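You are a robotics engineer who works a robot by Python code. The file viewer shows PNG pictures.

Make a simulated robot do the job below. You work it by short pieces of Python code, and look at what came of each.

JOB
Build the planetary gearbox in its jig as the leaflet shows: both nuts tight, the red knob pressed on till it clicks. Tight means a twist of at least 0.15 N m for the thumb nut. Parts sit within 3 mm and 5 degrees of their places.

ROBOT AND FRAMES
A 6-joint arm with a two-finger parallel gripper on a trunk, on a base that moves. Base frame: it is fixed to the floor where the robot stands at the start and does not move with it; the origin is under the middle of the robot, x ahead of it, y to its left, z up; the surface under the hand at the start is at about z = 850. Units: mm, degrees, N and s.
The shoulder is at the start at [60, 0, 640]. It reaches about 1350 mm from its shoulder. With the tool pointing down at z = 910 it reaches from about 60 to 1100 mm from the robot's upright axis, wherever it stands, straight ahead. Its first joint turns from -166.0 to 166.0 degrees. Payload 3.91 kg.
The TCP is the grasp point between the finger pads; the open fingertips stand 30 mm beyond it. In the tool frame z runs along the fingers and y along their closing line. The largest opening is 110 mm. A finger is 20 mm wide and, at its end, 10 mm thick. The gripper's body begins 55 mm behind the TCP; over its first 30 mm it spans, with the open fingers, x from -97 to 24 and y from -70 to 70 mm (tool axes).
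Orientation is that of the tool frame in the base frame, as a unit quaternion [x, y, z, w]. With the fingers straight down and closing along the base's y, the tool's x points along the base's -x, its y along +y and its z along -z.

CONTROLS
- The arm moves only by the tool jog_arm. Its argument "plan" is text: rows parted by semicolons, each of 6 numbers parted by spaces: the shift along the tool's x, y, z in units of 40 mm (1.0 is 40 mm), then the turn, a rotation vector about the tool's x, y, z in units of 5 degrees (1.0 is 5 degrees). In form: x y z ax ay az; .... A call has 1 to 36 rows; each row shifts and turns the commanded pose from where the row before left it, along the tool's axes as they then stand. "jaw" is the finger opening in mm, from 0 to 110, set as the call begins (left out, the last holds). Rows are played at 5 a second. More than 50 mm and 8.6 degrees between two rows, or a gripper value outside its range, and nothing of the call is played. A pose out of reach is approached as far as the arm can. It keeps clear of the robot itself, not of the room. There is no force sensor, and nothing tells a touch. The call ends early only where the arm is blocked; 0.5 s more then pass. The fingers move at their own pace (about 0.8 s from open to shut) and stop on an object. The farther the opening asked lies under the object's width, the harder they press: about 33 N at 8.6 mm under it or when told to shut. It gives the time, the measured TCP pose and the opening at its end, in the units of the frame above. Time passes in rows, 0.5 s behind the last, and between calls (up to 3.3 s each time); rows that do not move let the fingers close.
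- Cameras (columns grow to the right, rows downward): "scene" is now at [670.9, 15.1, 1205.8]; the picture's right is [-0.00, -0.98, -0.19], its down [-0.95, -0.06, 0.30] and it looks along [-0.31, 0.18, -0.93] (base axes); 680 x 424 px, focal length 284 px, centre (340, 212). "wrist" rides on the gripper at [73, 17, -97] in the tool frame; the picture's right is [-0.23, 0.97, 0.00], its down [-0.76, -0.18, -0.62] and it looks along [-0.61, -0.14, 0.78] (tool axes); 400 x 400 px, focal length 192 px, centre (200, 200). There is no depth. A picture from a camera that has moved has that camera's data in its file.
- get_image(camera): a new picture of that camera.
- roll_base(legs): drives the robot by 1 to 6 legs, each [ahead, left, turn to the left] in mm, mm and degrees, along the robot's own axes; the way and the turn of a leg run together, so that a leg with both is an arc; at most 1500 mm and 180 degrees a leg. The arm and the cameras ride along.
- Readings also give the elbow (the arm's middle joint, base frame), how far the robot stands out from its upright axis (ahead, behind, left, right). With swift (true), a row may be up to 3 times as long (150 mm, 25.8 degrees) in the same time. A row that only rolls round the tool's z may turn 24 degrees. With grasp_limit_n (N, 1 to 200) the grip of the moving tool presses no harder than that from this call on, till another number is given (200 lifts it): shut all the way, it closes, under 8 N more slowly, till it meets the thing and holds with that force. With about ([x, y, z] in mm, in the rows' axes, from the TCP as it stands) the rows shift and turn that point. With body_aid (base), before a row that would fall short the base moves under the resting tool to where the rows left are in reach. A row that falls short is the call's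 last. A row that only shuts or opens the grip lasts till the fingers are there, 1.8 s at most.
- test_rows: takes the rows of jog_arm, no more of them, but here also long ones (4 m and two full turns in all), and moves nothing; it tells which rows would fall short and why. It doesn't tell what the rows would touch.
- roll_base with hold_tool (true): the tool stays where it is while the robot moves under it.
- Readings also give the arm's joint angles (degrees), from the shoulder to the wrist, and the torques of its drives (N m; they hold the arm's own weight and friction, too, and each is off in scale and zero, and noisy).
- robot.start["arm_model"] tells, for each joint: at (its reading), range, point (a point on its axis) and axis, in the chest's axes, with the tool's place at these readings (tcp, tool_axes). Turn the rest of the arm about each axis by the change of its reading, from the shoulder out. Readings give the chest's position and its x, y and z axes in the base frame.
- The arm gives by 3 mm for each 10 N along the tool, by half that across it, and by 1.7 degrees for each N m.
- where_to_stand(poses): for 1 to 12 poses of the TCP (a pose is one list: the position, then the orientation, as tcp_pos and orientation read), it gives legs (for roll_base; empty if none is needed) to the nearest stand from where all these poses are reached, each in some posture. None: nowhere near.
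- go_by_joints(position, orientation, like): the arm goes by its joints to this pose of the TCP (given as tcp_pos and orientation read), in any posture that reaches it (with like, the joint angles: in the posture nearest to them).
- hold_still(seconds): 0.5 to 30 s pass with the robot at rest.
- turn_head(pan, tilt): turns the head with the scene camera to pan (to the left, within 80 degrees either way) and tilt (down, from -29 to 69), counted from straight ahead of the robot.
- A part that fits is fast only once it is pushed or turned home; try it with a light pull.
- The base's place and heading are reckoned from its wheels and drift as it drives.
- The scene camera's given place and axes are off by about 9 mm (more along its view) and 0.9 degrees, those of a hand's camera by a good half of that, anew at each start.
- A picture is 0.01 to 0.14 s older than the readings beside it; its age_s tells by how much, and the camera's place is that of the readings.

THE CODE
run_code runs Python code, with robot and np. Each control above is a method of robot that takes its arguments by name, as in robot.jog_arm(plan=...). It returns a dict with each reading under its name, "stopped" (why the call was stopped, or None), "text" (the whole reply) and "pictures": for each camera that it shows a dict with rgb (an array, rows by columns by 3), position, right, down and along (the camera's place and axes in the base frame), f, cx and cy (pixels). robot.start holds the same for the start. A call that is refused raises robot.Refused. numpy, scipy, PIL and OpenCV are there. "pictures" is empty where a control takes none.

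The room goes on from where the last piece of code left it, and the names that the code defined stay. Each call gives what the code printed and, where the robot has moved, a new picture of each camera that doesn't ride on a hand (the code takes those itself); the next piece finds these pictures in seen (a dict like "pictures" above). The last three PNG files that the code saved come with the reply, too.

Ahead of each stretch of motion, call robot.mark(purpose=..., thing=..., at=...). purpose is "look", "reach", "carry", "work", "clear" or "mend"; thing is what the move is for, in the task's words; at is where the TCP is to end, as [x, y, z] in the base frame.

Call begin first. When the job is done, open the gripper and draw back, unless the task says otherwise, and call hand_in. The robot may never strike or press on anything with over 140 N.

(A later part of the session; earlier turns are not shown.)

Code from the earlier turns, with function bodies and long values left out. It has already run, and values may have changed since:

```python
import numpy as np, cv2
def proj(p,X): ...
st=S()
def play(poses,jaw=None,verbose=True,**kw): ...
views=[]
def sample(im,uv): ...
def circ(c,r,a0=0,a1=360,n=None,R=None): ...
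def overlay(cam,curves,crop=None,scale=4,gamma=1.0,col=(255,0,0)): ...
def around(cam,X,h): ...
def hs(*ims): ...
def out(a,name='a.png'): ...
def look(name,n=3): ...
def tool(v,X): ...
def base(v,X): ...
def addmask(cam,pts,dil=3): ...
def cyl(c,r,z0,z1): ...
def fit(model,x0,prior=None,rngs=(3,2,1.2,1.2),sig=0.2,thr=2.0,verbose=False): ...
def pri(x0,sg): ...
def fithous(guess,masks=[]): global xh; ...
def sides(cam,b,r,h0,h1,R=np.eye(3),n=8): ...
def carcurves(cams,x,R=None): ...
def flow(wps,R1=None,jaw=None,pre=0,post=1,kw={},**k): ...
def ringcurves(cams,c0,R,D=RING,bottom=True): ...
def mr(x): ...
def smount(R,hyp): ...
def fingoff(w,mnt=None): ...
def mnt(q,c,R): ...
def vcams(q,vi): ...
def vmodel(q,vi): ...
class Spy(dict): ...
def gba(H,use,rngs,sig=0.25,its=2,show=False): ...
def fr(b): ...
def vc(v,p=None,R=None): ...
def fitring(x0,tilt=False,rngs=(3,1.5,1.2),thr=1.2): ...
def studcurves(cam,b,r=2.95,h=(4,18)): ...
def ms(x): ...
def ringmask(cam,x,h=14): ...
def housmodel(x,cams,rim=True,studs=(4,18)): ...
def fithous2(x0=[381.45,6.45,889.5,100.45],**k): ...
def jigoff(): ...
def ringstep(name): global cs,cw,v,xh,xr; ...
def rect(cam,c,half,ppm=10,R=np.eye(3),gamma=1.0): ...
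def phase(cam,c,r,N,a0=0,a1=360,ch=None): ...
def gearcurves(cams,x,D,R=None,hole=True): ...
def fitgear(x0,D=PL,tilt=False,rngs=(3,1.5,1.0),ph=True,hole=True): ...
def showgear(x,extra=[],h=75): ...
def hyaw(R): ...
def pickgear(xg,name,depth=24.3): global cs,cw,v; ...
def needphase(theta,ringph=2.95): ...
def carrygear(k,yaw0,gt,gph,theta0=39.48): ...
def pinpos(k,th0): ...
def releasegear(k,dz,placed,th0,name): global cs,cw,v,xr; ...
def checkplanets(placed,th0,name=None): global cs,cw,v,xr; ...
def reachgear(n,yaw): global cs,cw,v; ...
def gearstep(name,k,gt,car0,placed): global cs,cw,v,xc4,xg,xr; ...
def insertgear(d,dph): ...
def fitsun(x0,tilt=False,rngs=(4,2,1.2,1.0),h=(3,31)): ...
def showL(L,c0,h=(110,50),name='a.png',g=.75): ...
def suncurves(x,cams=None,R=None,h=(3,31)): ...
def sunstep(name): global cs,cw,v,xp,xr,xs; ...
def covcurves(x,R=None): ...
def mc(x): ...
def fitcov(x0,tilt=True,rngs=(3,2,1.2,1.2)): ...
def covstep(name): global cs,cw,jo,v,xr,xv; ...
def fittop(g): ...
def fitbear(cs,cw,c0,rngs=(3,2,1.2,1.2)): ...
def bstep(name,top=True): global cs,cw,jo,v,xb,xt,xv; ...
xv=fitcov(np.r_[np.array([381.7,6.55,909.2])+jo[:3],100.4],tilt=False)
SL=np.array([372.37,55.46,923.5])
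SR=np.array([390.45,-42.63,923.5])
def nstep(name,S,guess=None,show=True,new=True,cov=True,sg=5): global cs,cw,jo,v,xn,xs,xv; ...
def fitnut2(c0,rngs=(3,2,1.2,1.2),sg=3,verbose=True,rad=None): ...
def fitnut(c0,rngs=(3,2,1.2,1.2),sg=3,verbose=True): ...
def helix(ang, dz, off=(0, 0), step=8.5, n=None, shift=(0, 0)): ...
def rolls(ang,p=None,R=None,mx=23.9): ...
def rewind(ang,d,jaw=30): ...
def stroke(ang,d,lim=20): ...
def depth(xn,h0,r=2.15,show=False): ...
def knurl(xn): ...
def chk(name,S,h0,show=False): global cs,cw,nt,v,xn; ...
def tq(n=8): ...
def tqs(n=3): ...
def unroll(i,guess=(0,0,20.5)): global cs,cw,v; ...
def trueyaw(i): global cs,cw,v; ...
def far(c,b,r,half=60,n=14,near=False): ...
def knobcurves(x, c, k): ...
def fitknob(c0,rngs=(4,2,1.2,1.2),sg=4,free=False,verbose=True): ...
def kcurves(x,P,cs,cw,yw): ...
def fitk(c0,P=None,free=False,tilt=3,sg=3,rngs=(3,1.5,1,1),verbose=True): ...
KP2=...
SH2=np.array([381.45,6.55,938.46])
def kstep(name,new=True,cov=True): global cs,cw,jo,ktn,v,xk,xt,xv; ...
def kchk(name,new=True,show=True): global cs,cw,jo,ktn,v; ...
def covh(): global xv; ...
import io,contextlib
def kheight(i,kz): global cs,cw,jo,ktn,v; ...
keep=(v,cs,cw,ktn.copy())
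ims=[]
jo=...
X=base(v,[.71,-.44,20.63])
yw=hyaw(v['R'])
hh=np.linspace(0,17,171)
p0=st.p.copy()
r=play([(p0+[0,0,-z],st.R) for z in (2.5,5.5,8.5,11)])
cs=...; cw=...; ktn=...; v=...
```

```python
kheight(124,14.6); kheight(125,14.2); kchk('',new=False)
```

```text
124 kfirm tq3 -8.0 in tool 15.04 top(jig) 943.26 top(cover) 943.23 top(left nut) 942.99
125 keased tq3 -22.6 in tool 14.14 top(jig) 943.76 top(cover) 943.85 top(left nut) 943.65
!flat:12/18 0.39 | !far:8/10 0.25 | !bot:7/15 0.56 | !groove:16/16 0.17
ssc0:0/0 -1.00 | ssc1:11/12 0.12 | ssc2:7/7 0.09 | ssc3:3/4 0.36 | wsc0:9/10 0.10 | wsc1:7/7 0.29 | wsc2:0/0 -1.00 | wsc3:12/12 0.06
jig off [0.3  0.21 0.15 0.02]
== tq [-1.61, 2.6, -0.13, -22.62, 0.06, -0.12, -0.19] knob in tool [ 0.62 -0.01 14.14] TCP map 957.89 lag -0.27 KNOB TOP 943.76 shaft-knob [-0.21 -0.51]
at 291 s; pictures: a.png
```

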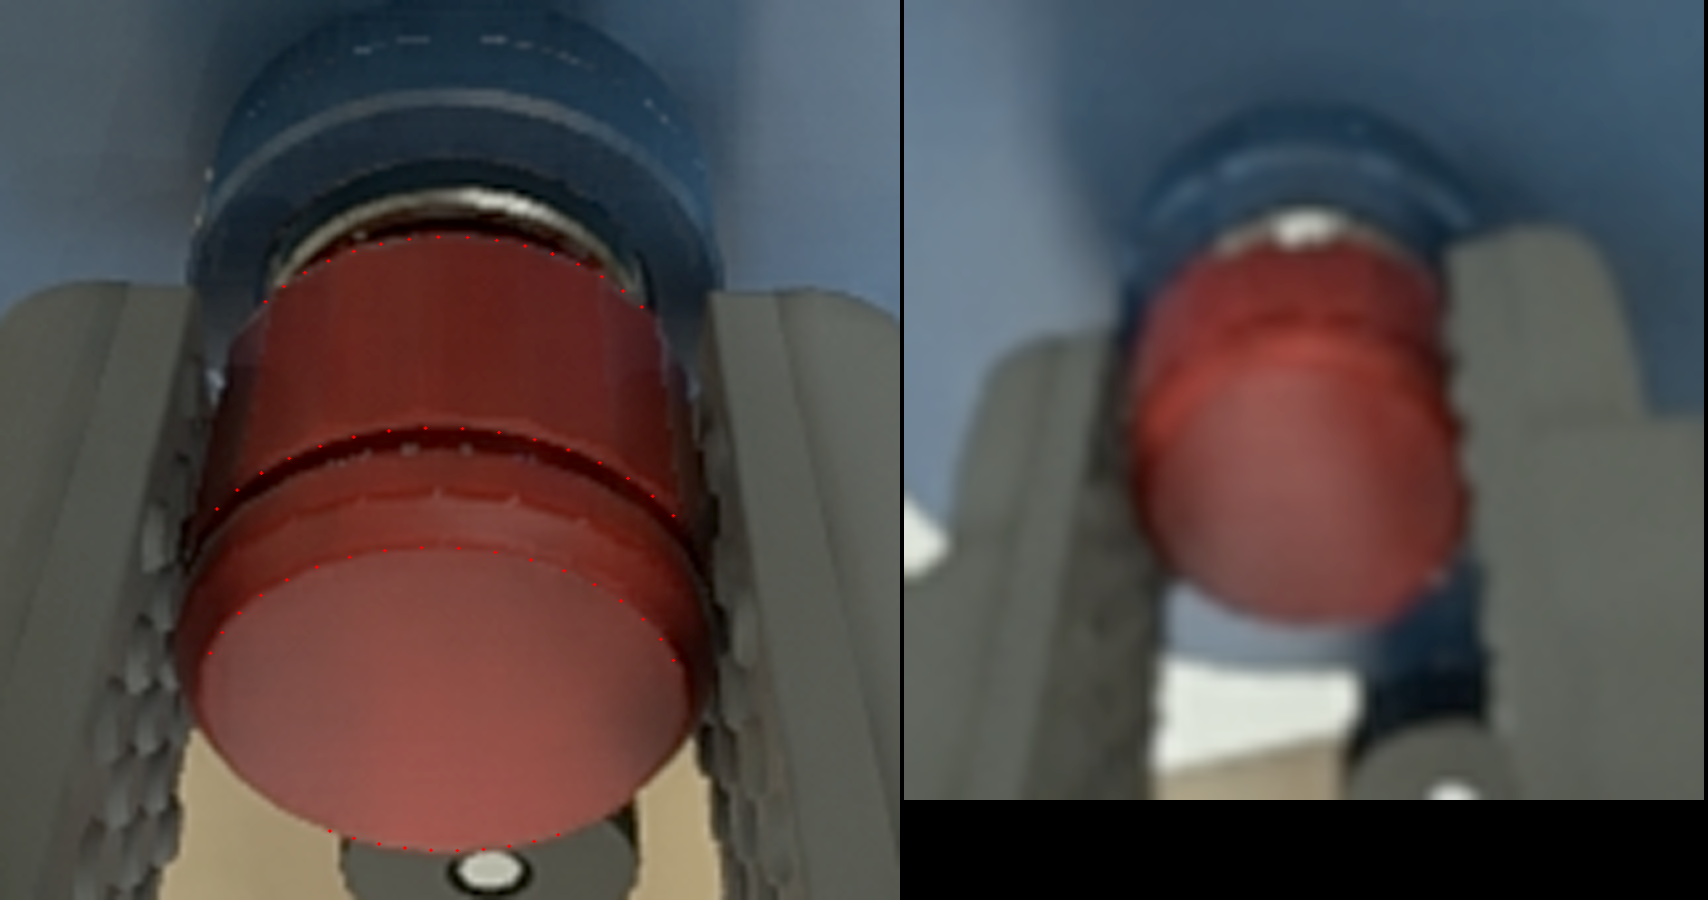

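```python
p0=st.p.copy()
play([(p0+[0,0,z],st.R) for z in (1,1.9,1.9,1.9)])
kchk('kpull3'); kheight(len(views)-1,14.14)
```

```text
t 292.3 cmd [381.55   6.36 960.06] meas [383.5   6.4 959.8] err [ 1.95  0.04 -0.26] rot [ 0.09 -0.08 -0.05] open 24.3 stopped None
view 126 kpull3
fused [382.87   6.45 959.8 ] -cmd [ 1.32  0.1  -0.26] [ 0.13 -0.08 -0.1 ]
!flat:14/18 0.38 | !far:7/10 0.33 | !bot:6/14 0.56 | !groove:16/16 0.15
ssc0:0/0 -1.00 | ssc1:11/12 0.15 | ssc2:7/7 0.12 | ssc3:4/4 0.23 | wsc0:10/10 0.10 | wsc1:7/7 0.33 | wsc2:0/0 -1.00 | wsc3:12/12 0.08
jig off [0.52 0.11 0.37 0.01]
== tq [-1.27, 1.04, 0.06, -22.9, 0.05, 0.07, -0.21] knob in tool [ 0.63 -0.02 14.17] TCP map 959.43 lag -0.63 KNOB TOP 945.26 shaft-knob [-0.82 -0.45]
126 kpull3 tq3 -22.9 in tool 14.17 top(jig) 945.26 top(cover) 945.36 top(left nut) 945.09
at 292 s; pictures: scene, a.png
```

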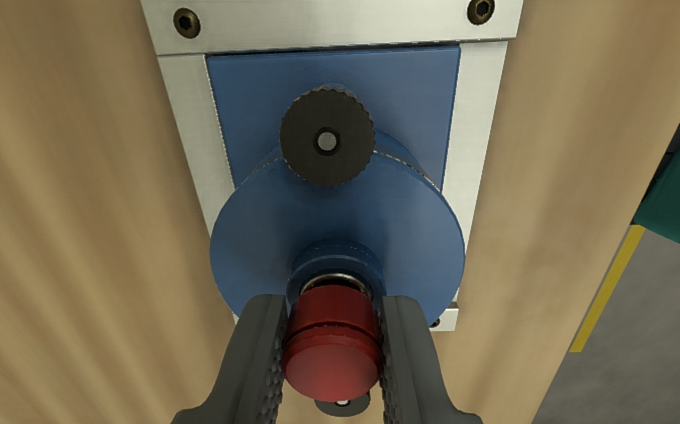

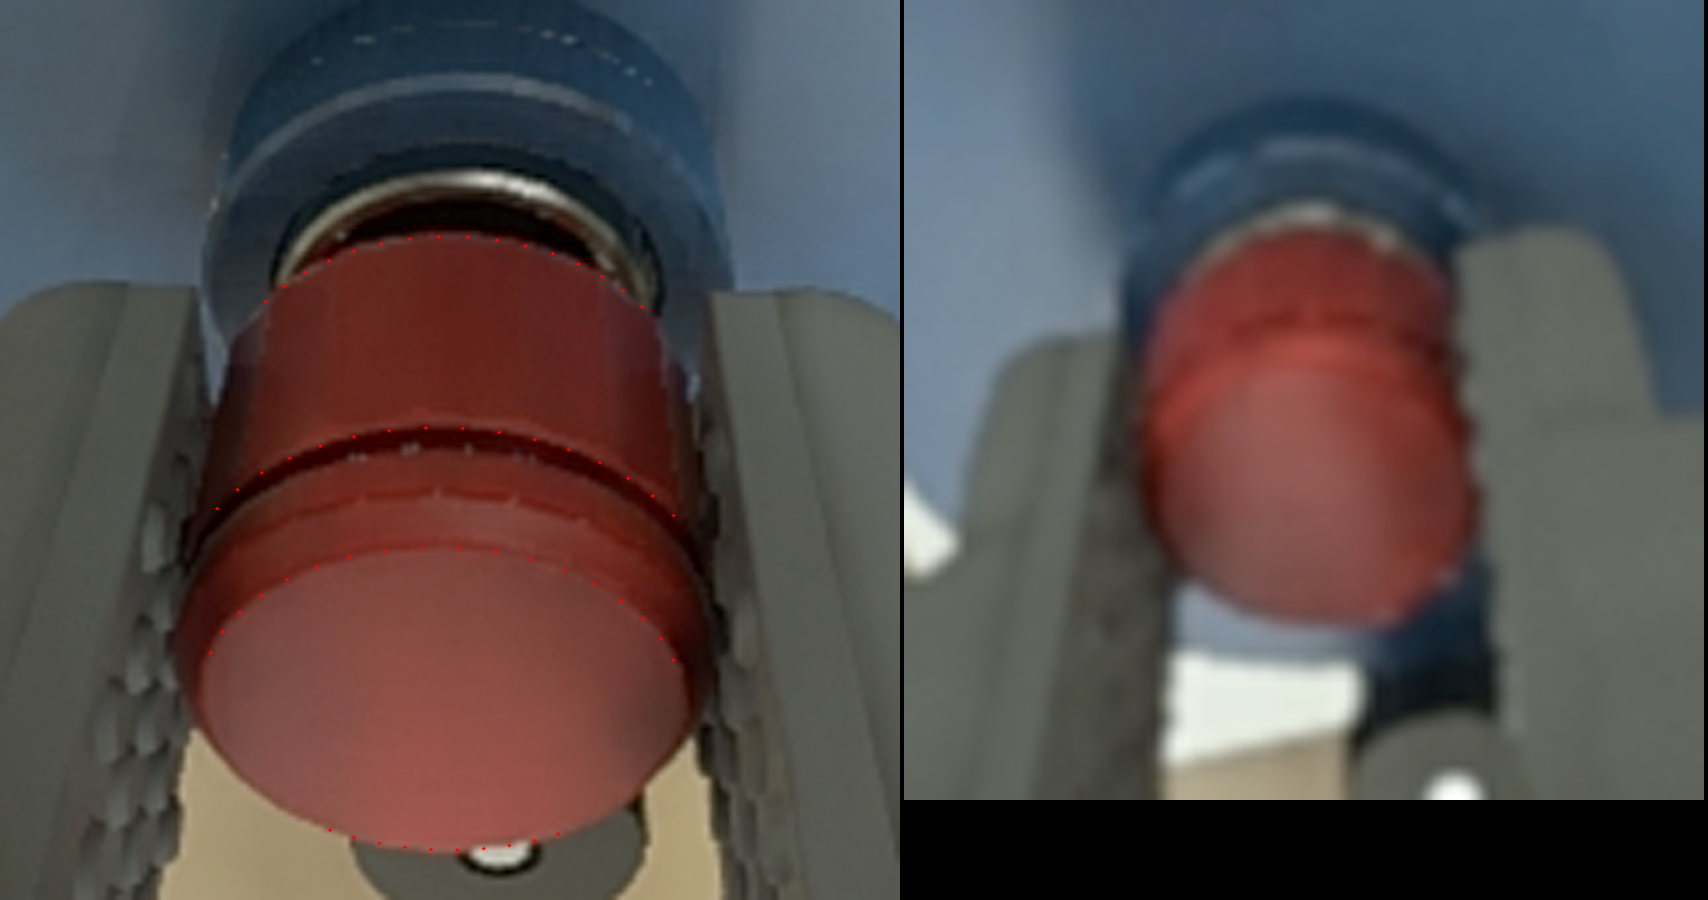

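```python
robot.mark(purpose='work',thing='red knob',at=[381.6,6.6,973])
p0=st.p.copy()
play([(p0+[0,0,-z],st.R) for z in (1.8,3.4)])
p1=st.p.copy(); top=np.array([381.5,6.7,976.])
play([(p1,st.R),(p1+[0,0,4],st.R),(p1+[0,.15,11],st.R),(top-[0,0,2],st.R),(top,st.R),(top,st.R)],jaw=32)
ktn=np.array([.3,0,976.5-943.25]); kx=.3
v,cs,cw=look('kfree'); xk=fitk(base(v,ktn),rngs=(5,3,1.5,1)); print(tool(v,xk[:3]),xk[3:5])
for c in(cs,cw): addmask(c,cyl(xk,13.2,xk[2],xk[2]-16.6))
jo=jigoff(); print('knob in map',xk[:3]-jo[:3],'TCP map',v['p']-jo[:3])
showL(fitk.L,xk[:3]-[0,0,14],h=(85,42))
```

```text
t 293.0 cmd [381.55   6.36 956.66] meas [380.1   5.7 957.2] err [-1.45 -0.66  0.54] rot [ 0.09 -0.08 -0.05] open 24.3 stopped None
t 294.7 cmd [381.5   6.7 976. ] meas [380.8   5.9 976.3] err [-0.7 -0.8  0.3] rot [ 0.    0.   -0.05] open 32.2 stopped None
view 127 kfree
fused [381.35   6.06 976.31] -cmd [-0.15 -0.64  0.31] [ 0.09 -0.   -0.1 ]
!flat:18/18 0.10 | !far:10/10 0.08 | !bot:5/8 0.40 | !groove:16/16 0.14 | !wrim:16/16 0.16 | !wbot:7/14 0.43
[ 0.01  0.6  33.14] [ 0.13 -0.02]
ssc0:0/0 -1.00 | ssc1:12/12 0.14 | ssc2:9/10 0.15 | ssc3:0/0 -1.00 | wsc0:12/12 0.09 | wsc1:0/0 -1.00 | wsc2:0/0 -1.00 | wsc3:12/12 0.08
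jig off [-0.17 -0.53 -0.38  0.05]
knob in map [382.11   6.73 943.55] TCP map [381.52   6.58 976.7 ]
at 295 s; pictures: scene, a.png
```

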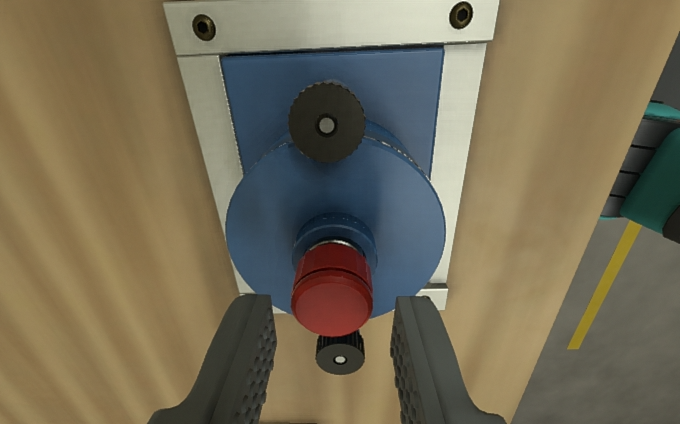

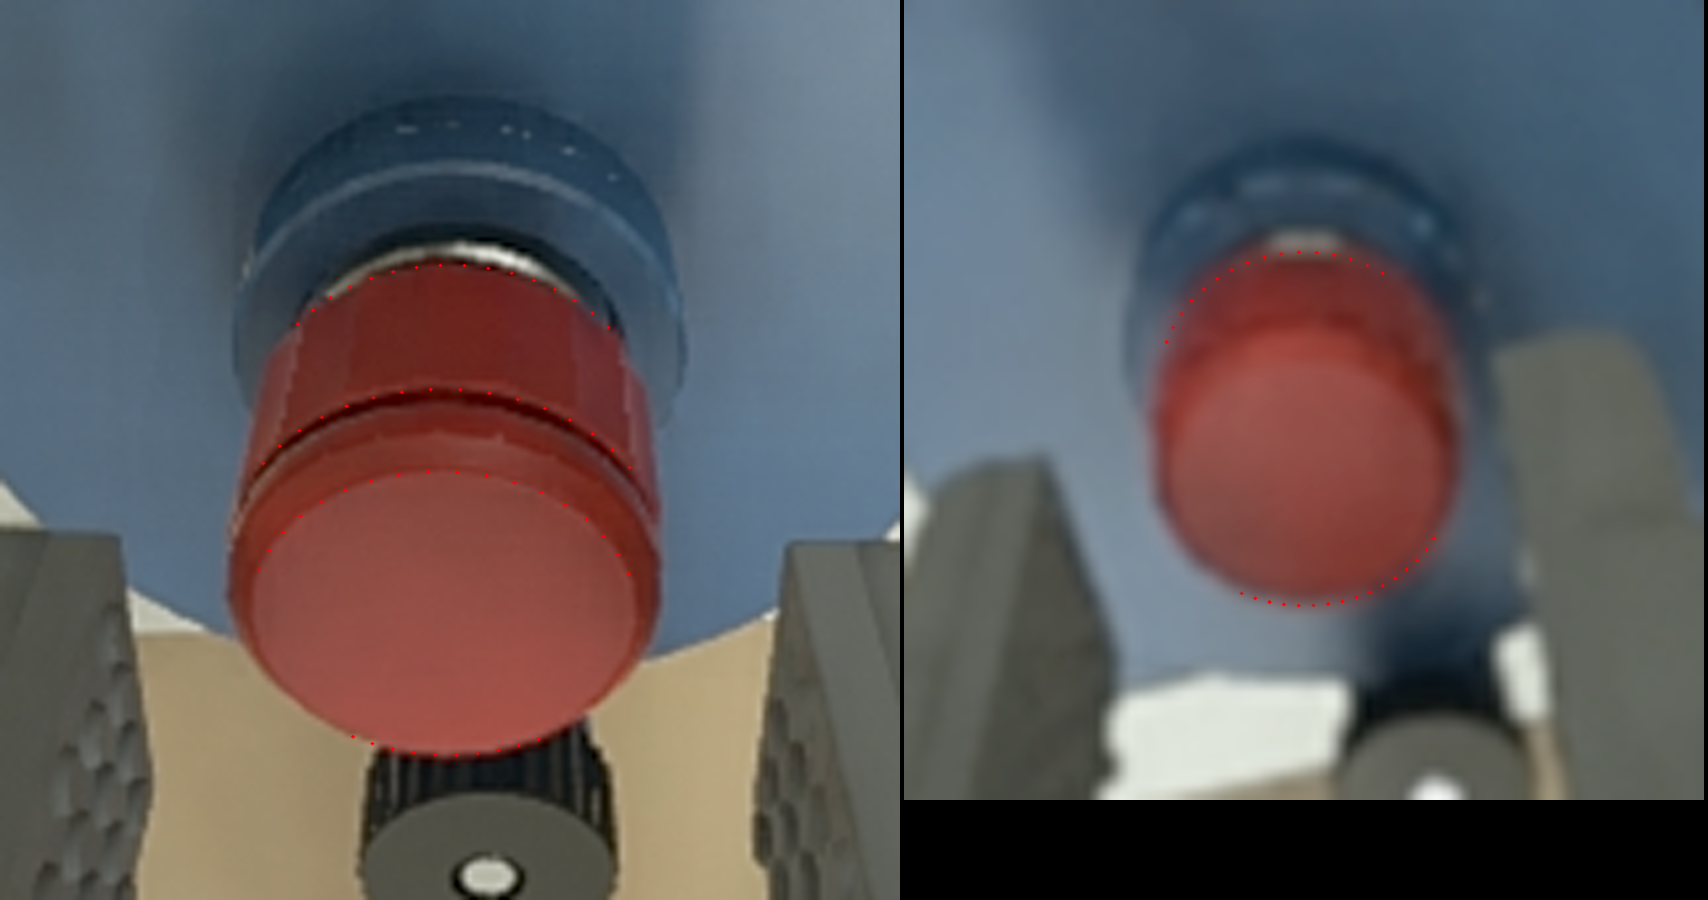

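```python
p0=st.p.copy(); sx=np.array([.4,0,0])
r=play([(p0,st.R)]+[(p0+sx+[0,0,-z],st.R) for z in (1.5,4,8,12.5,17,20,21.5)],jaw=0,grasp_limit_n=30)
v,cs,cw=look('ktop',n=1); jo=jigoff(); print('TCP map',v['p']-jo[:3],'tips at %.2f'%(v['p'][2]-jo[2]-30),st.last['joint torques'])
out(hs(overlay(cs,[],around(cs,base(v,[0,0,42]),85),scale=5,gamma=.75),overlay(cw,[],around(cw,base(v,[0,0,42]),42),scale=10,gamma=.75)),'b.png')
if r['stopped'] is None:
    play([(p0+sx+[0,0,-z],st.R) for z in (17,10,4,0,-3,-3)])
    v,cs,cw=look('kafter'); jo=jigoff(); print('TCP map',v['p']-jo[:3])
    showL([],base(v,[0,0,50]),h=(85,42))
```

```text
t 296.7 cmd [381.9   6.7 954.5] meas [379.8   6.3 974.3] err [-2.1 -0.4 19.8] rot [ 0.03 -0.48 -0.13] open 0.1 stopped None
view 128 ktop
fused [380.99   6.46 973.26] -cmd [-0.91 -0.24 18.76] [ 0.14 -0.52 -0.12]
ssc0:7/7 0.16 | ssc1:11/12 0.14 | ssc2:8/9 0.18 | ssc3:12/12 0.18 | wsc0:12/12 0.08 | wsc1:12/12 0.30 | wsc2:0/0 -1.00 | wsc3:12/12 0.10
jig off [-0.45  0.04  0.45  0.01]
TCP map [381.43   6.42 972.81] tips at 942.81 [-1.73, 15.71, -1.03, 6.17, 0.17, 0.2, -0.13]
t 298.1 cmd [381.9   6.7 979. ] meas [381.7   5.3 977.8] err [-0.2 -1.4 -1.2] rot [ 0.    0.   -0.13] open 0.1 stopped None
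view 129 kafter
fused [382.32   6.28 978.65] -cmd [ 0.42 -0.42 -0.35] [ 0.08 -0.01 -0.11]
ssc0:10/12 0.24 | ssc1:12/12 0.16 | ssc2:9/12 0.23 | ssc3:11/12 0.11 | wsc0:12/12 0.11 | wsc1:10/12 0.23 | wsc2:0/0 -1.00 | wsc3:12/12 0.10
jig off [-0.03  0.05  0.64  0.04]
TCP map [382.35   6.24 978.01]
at 298 s; pictures: scene, b.png, a.png
```

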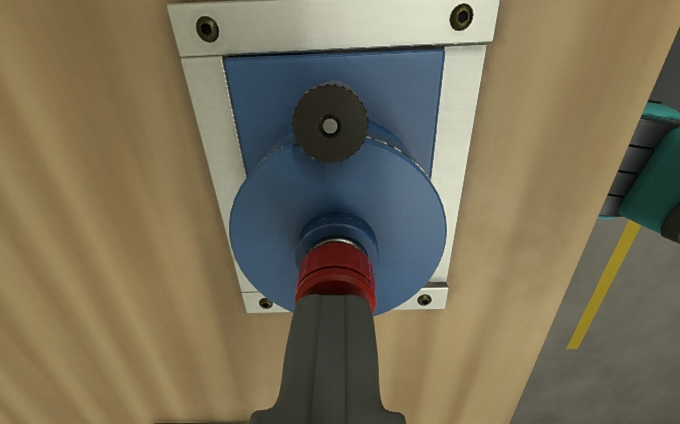

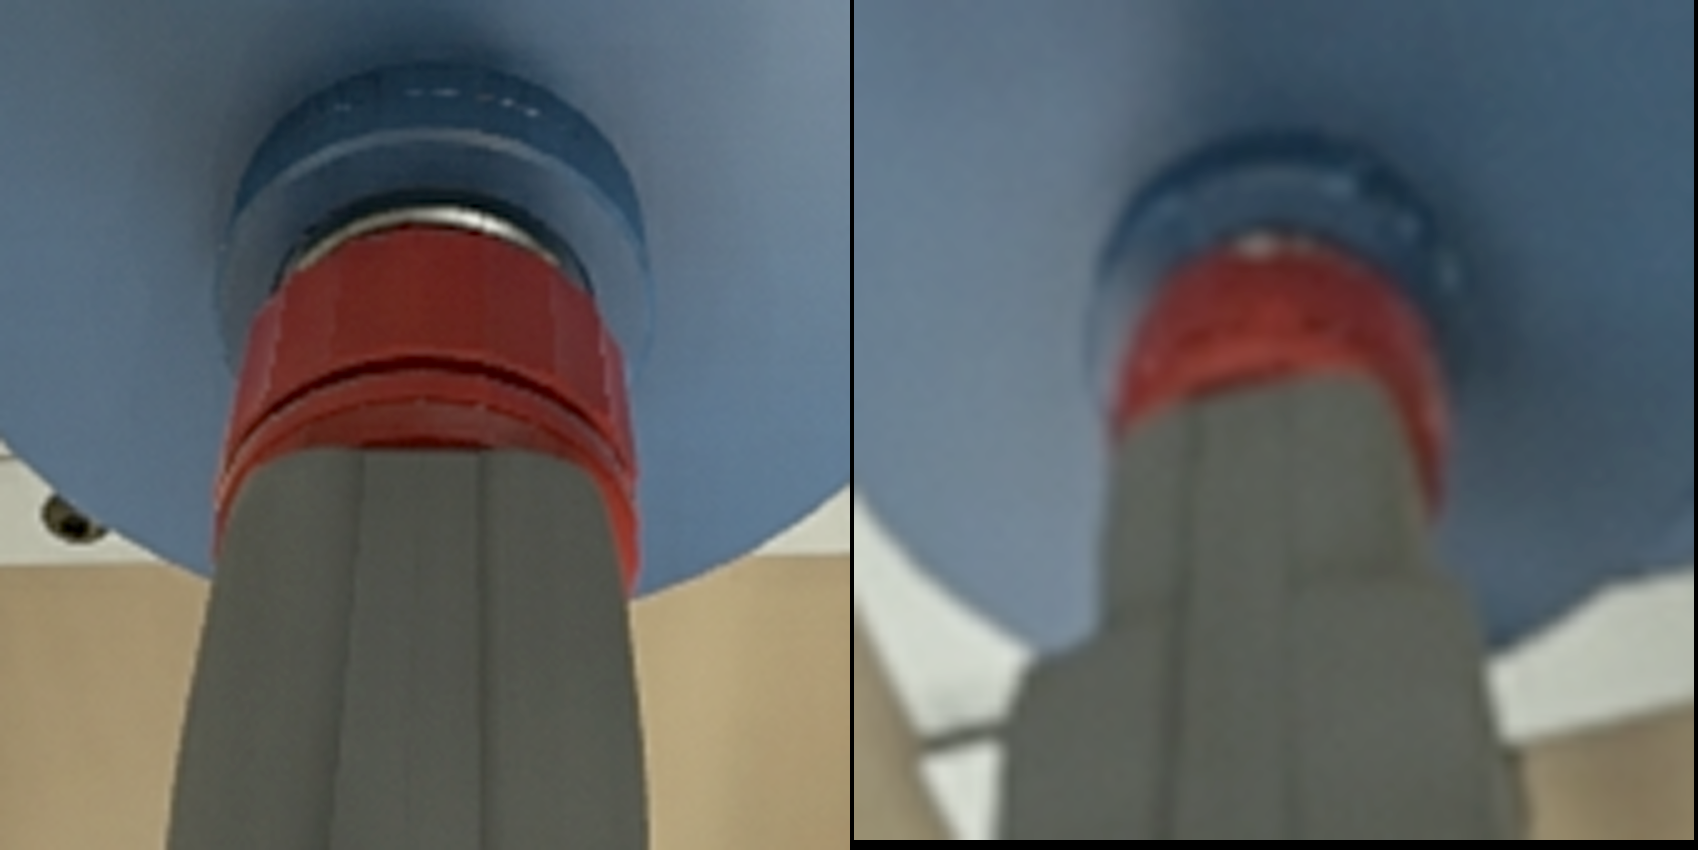

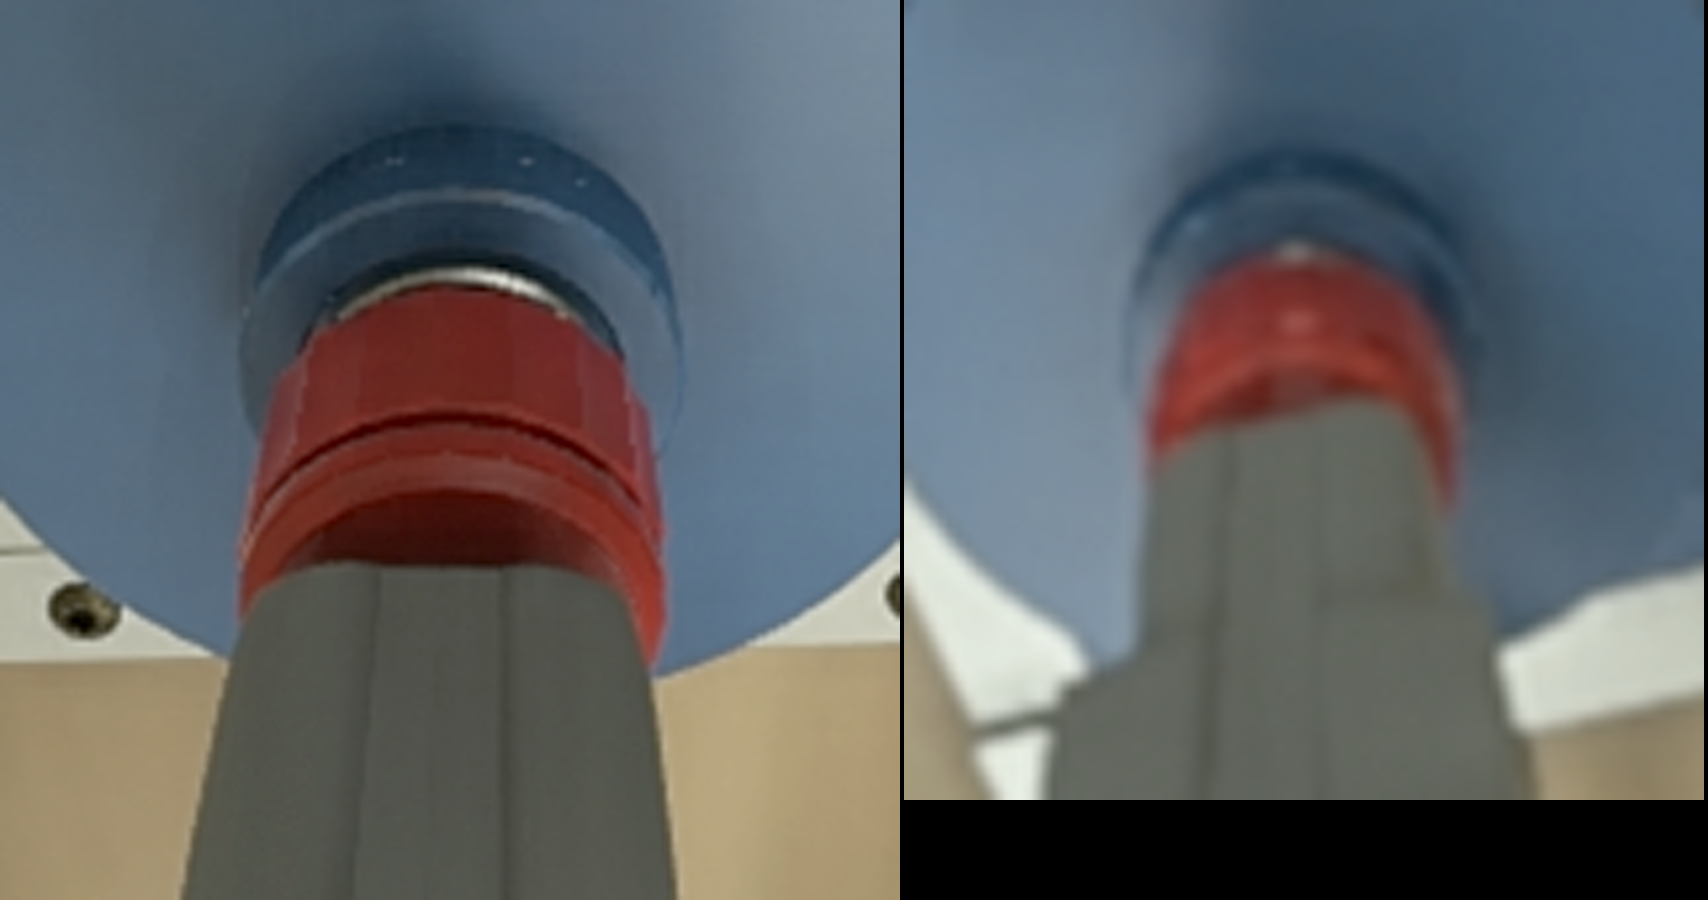

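```python
keep=(v,cs,cw)
for i in (112,123,127,128,129):
    v=views[i]; cs,cw=vc(v); yw=hyaw(v['R'])
    with contextlib.redirect_stdout(io.StringIO()):
        jo=jigoff(); g=np.array([382,6.8,943.25])+jo[:3]
        for c in(cs,cw): addmask(c,cyl(g,13.4,g[2],g[2]-16.8))
        ch=covh()
    # knob on the cover's axis; only its height and its sideways place are free
    side=v['R'][:,1]*[1,1,0]
    mk=lambda x:[(cs,circ(np.r_[xv[:2],x[0]]+side*x[1]-[0,0,h],r,yw-a,yw+a,20),0,'!'+n) for h,r,a,n in((KP2[4],KP2[5],55,'groove'),(KP2[2],KP2[3],45,'bot'))]
    x=fit(mk,[g[2],0],None,rngs=(2.5,1.5,1),thr=1,verbose=True)
    print(i,v['name'],'top over cover %.2f'%(x[0]-xv[2]),'top in map %.2f'%(x[0]-jo[2]),'side %.2f'%x[1],'cover',xv[:3]-jo[:3])
v,cs,cw=keep
```

```text
!groove:19/20 0.14 | !bot:13/18 0.33
112 kd top over cover 34.07 top in map 943.09 side -0.17 cover [381.84   7.01 909.03]
!groove:18/19 0.11 | !bot:13/16 0.19
123 kp6 top over cover 34.36 top in map 943.40 side -0.16 cover [381.82   7.   909.05]
!groove:20/20 0.06 | !bot:5/11 0.58
127 kfree top over cover 34.05 top in map 943.21 side 0.23 cover [381.95   6.98 909.16]
!groove:20/20 0.09 | !bot:9/13 0.24
128 ktop top over cover 33.91 top in map 942.98 side -0.29 cover [381.88   6.96 909.07]
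!groove:20/20 0.06 | !bot:6/10 0.35
129 kafter top over cover 34.07 top in map 943.11 side 0.12 cover [381.89   6.92 909.03]
at 298 s; pictures: none, as the robot has not moved
```

```python
robot.mark(purpose='clear',thing='gearbox',at=[365,20,1085])
flow([st.p+[0,0,40],[365,20,1085]],jaw=70,blend=25,post=2,kw=dict(grasp_limit_n=200))
v,cs,cw=look('final'); jo=jigoff()
out(hs(overlay(cs,[],scale=1.8,gamma=.8),overlay(cw,[],scale=1.9,gamma=.8)),'a.png')
L=[(c,circ(np.r_[b[:2],z]+jo[:3],r,n=24)) for c in(cs,cw) for b,z,r in((SL+[.4,.4,0],923.9,10.6),(SR+[.4,.4,0],923.9,10.6),((381.9,6.9),943.2,10.7),((381.9,6.9),909.2,43))]
showL(L,np.array([381.9,6.9,915])+jo[:3],h=(130,70),name='b.png')
```

```text
t 299.7 cmd [ 365.   20. 1085.] meas [ 363.5   19.4 1085.4] err [-1.5 -0.6  0.4] rot [-0.09  0.08 -0.13] open 69.6 stopped None
view 130 final
fused [ 364.82   19.72 1085.53] -cmd [-0.18 -0.28  0.53] [-0.    0.08 -0.11]
ssc0:12/12 0.28 | ssc1:12/12 0.26 | ssc2:9/12 0.40 | ssc3:11/12 0.36 | wsc0:8/12 0.41 | wsc1:0/0 -1.00 | wsc2:6/12 0.50 | wsc3:12/12 0.31
jig off [-0.1  -0.14 -0.16  0.07]
at 300 s; pictures: scene, a.png, b.png
```

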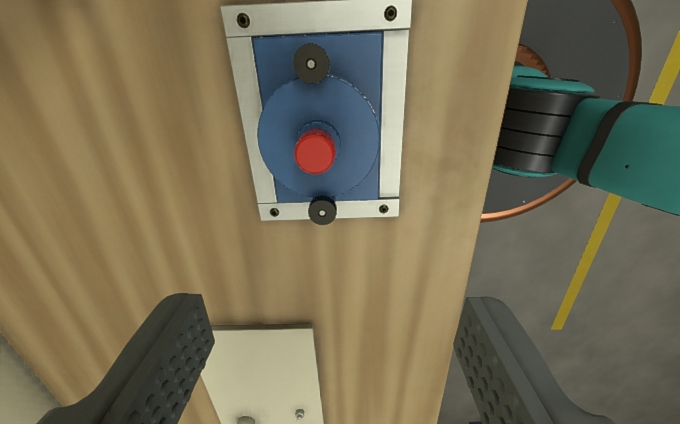

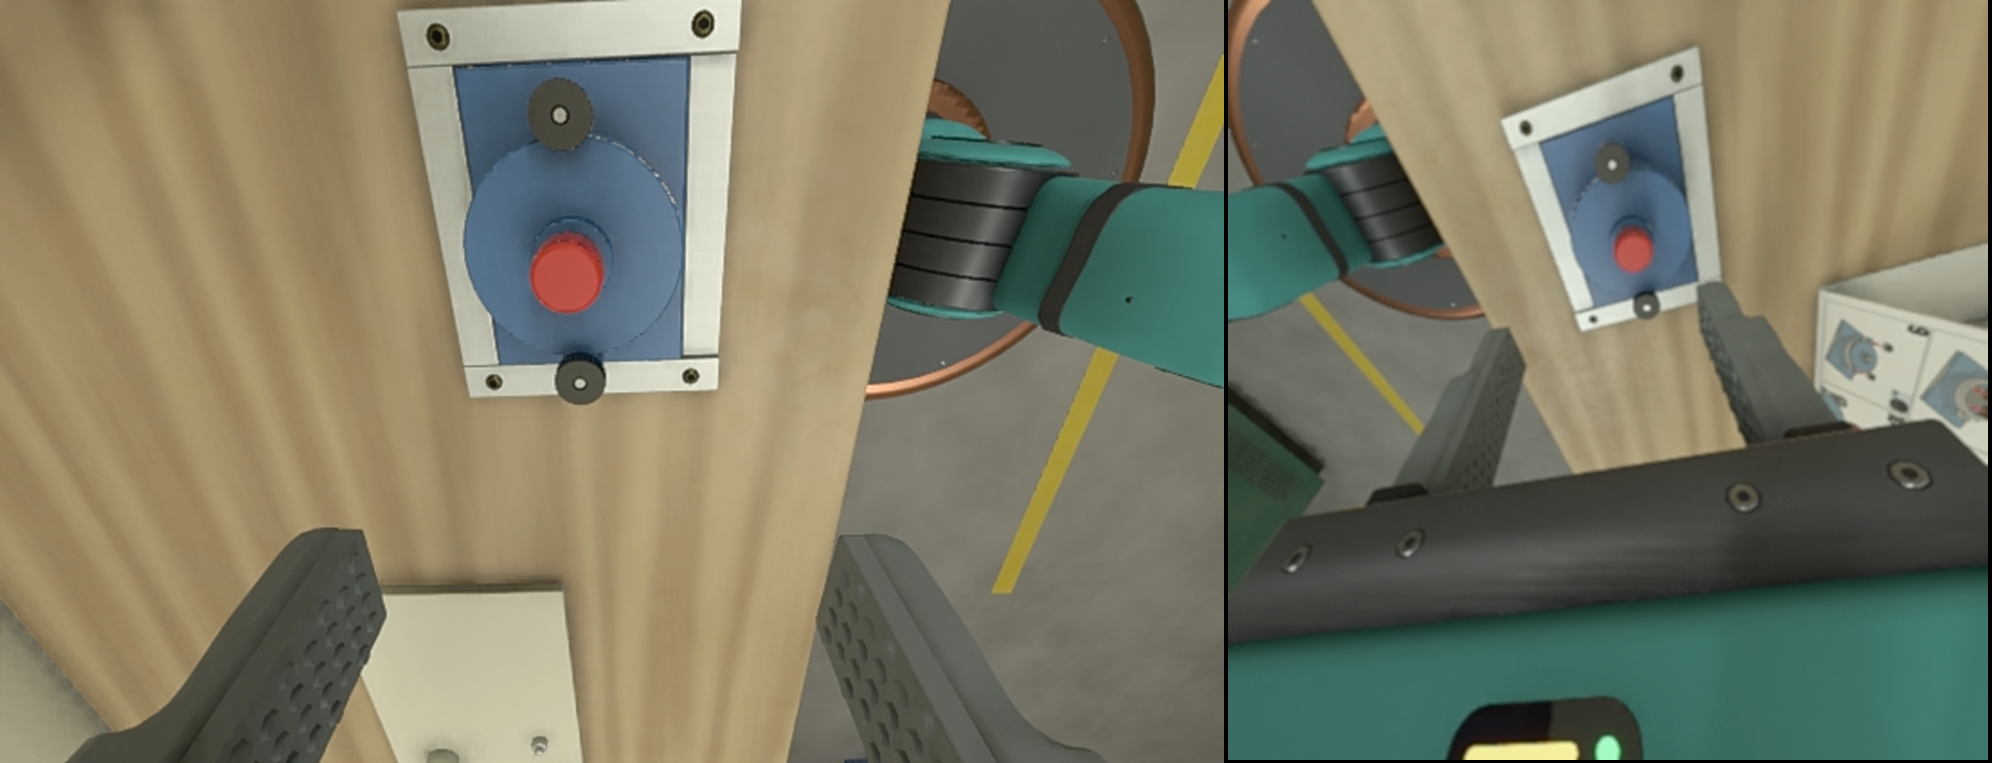

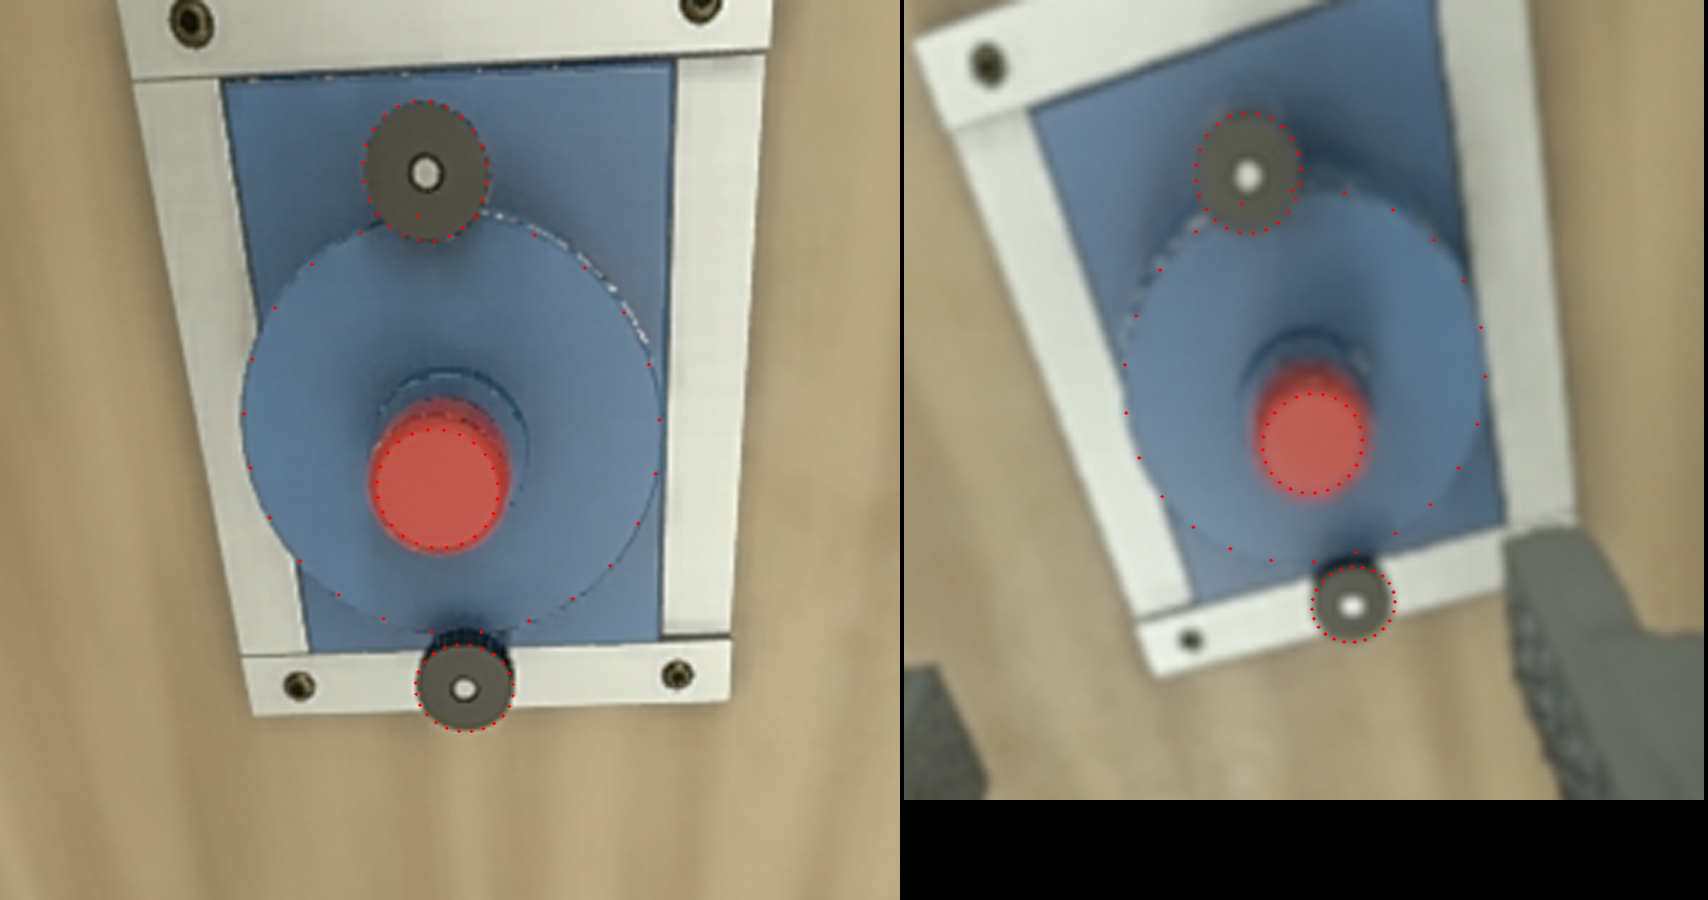

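Request:
hand_in()

```text
Handed in.
```

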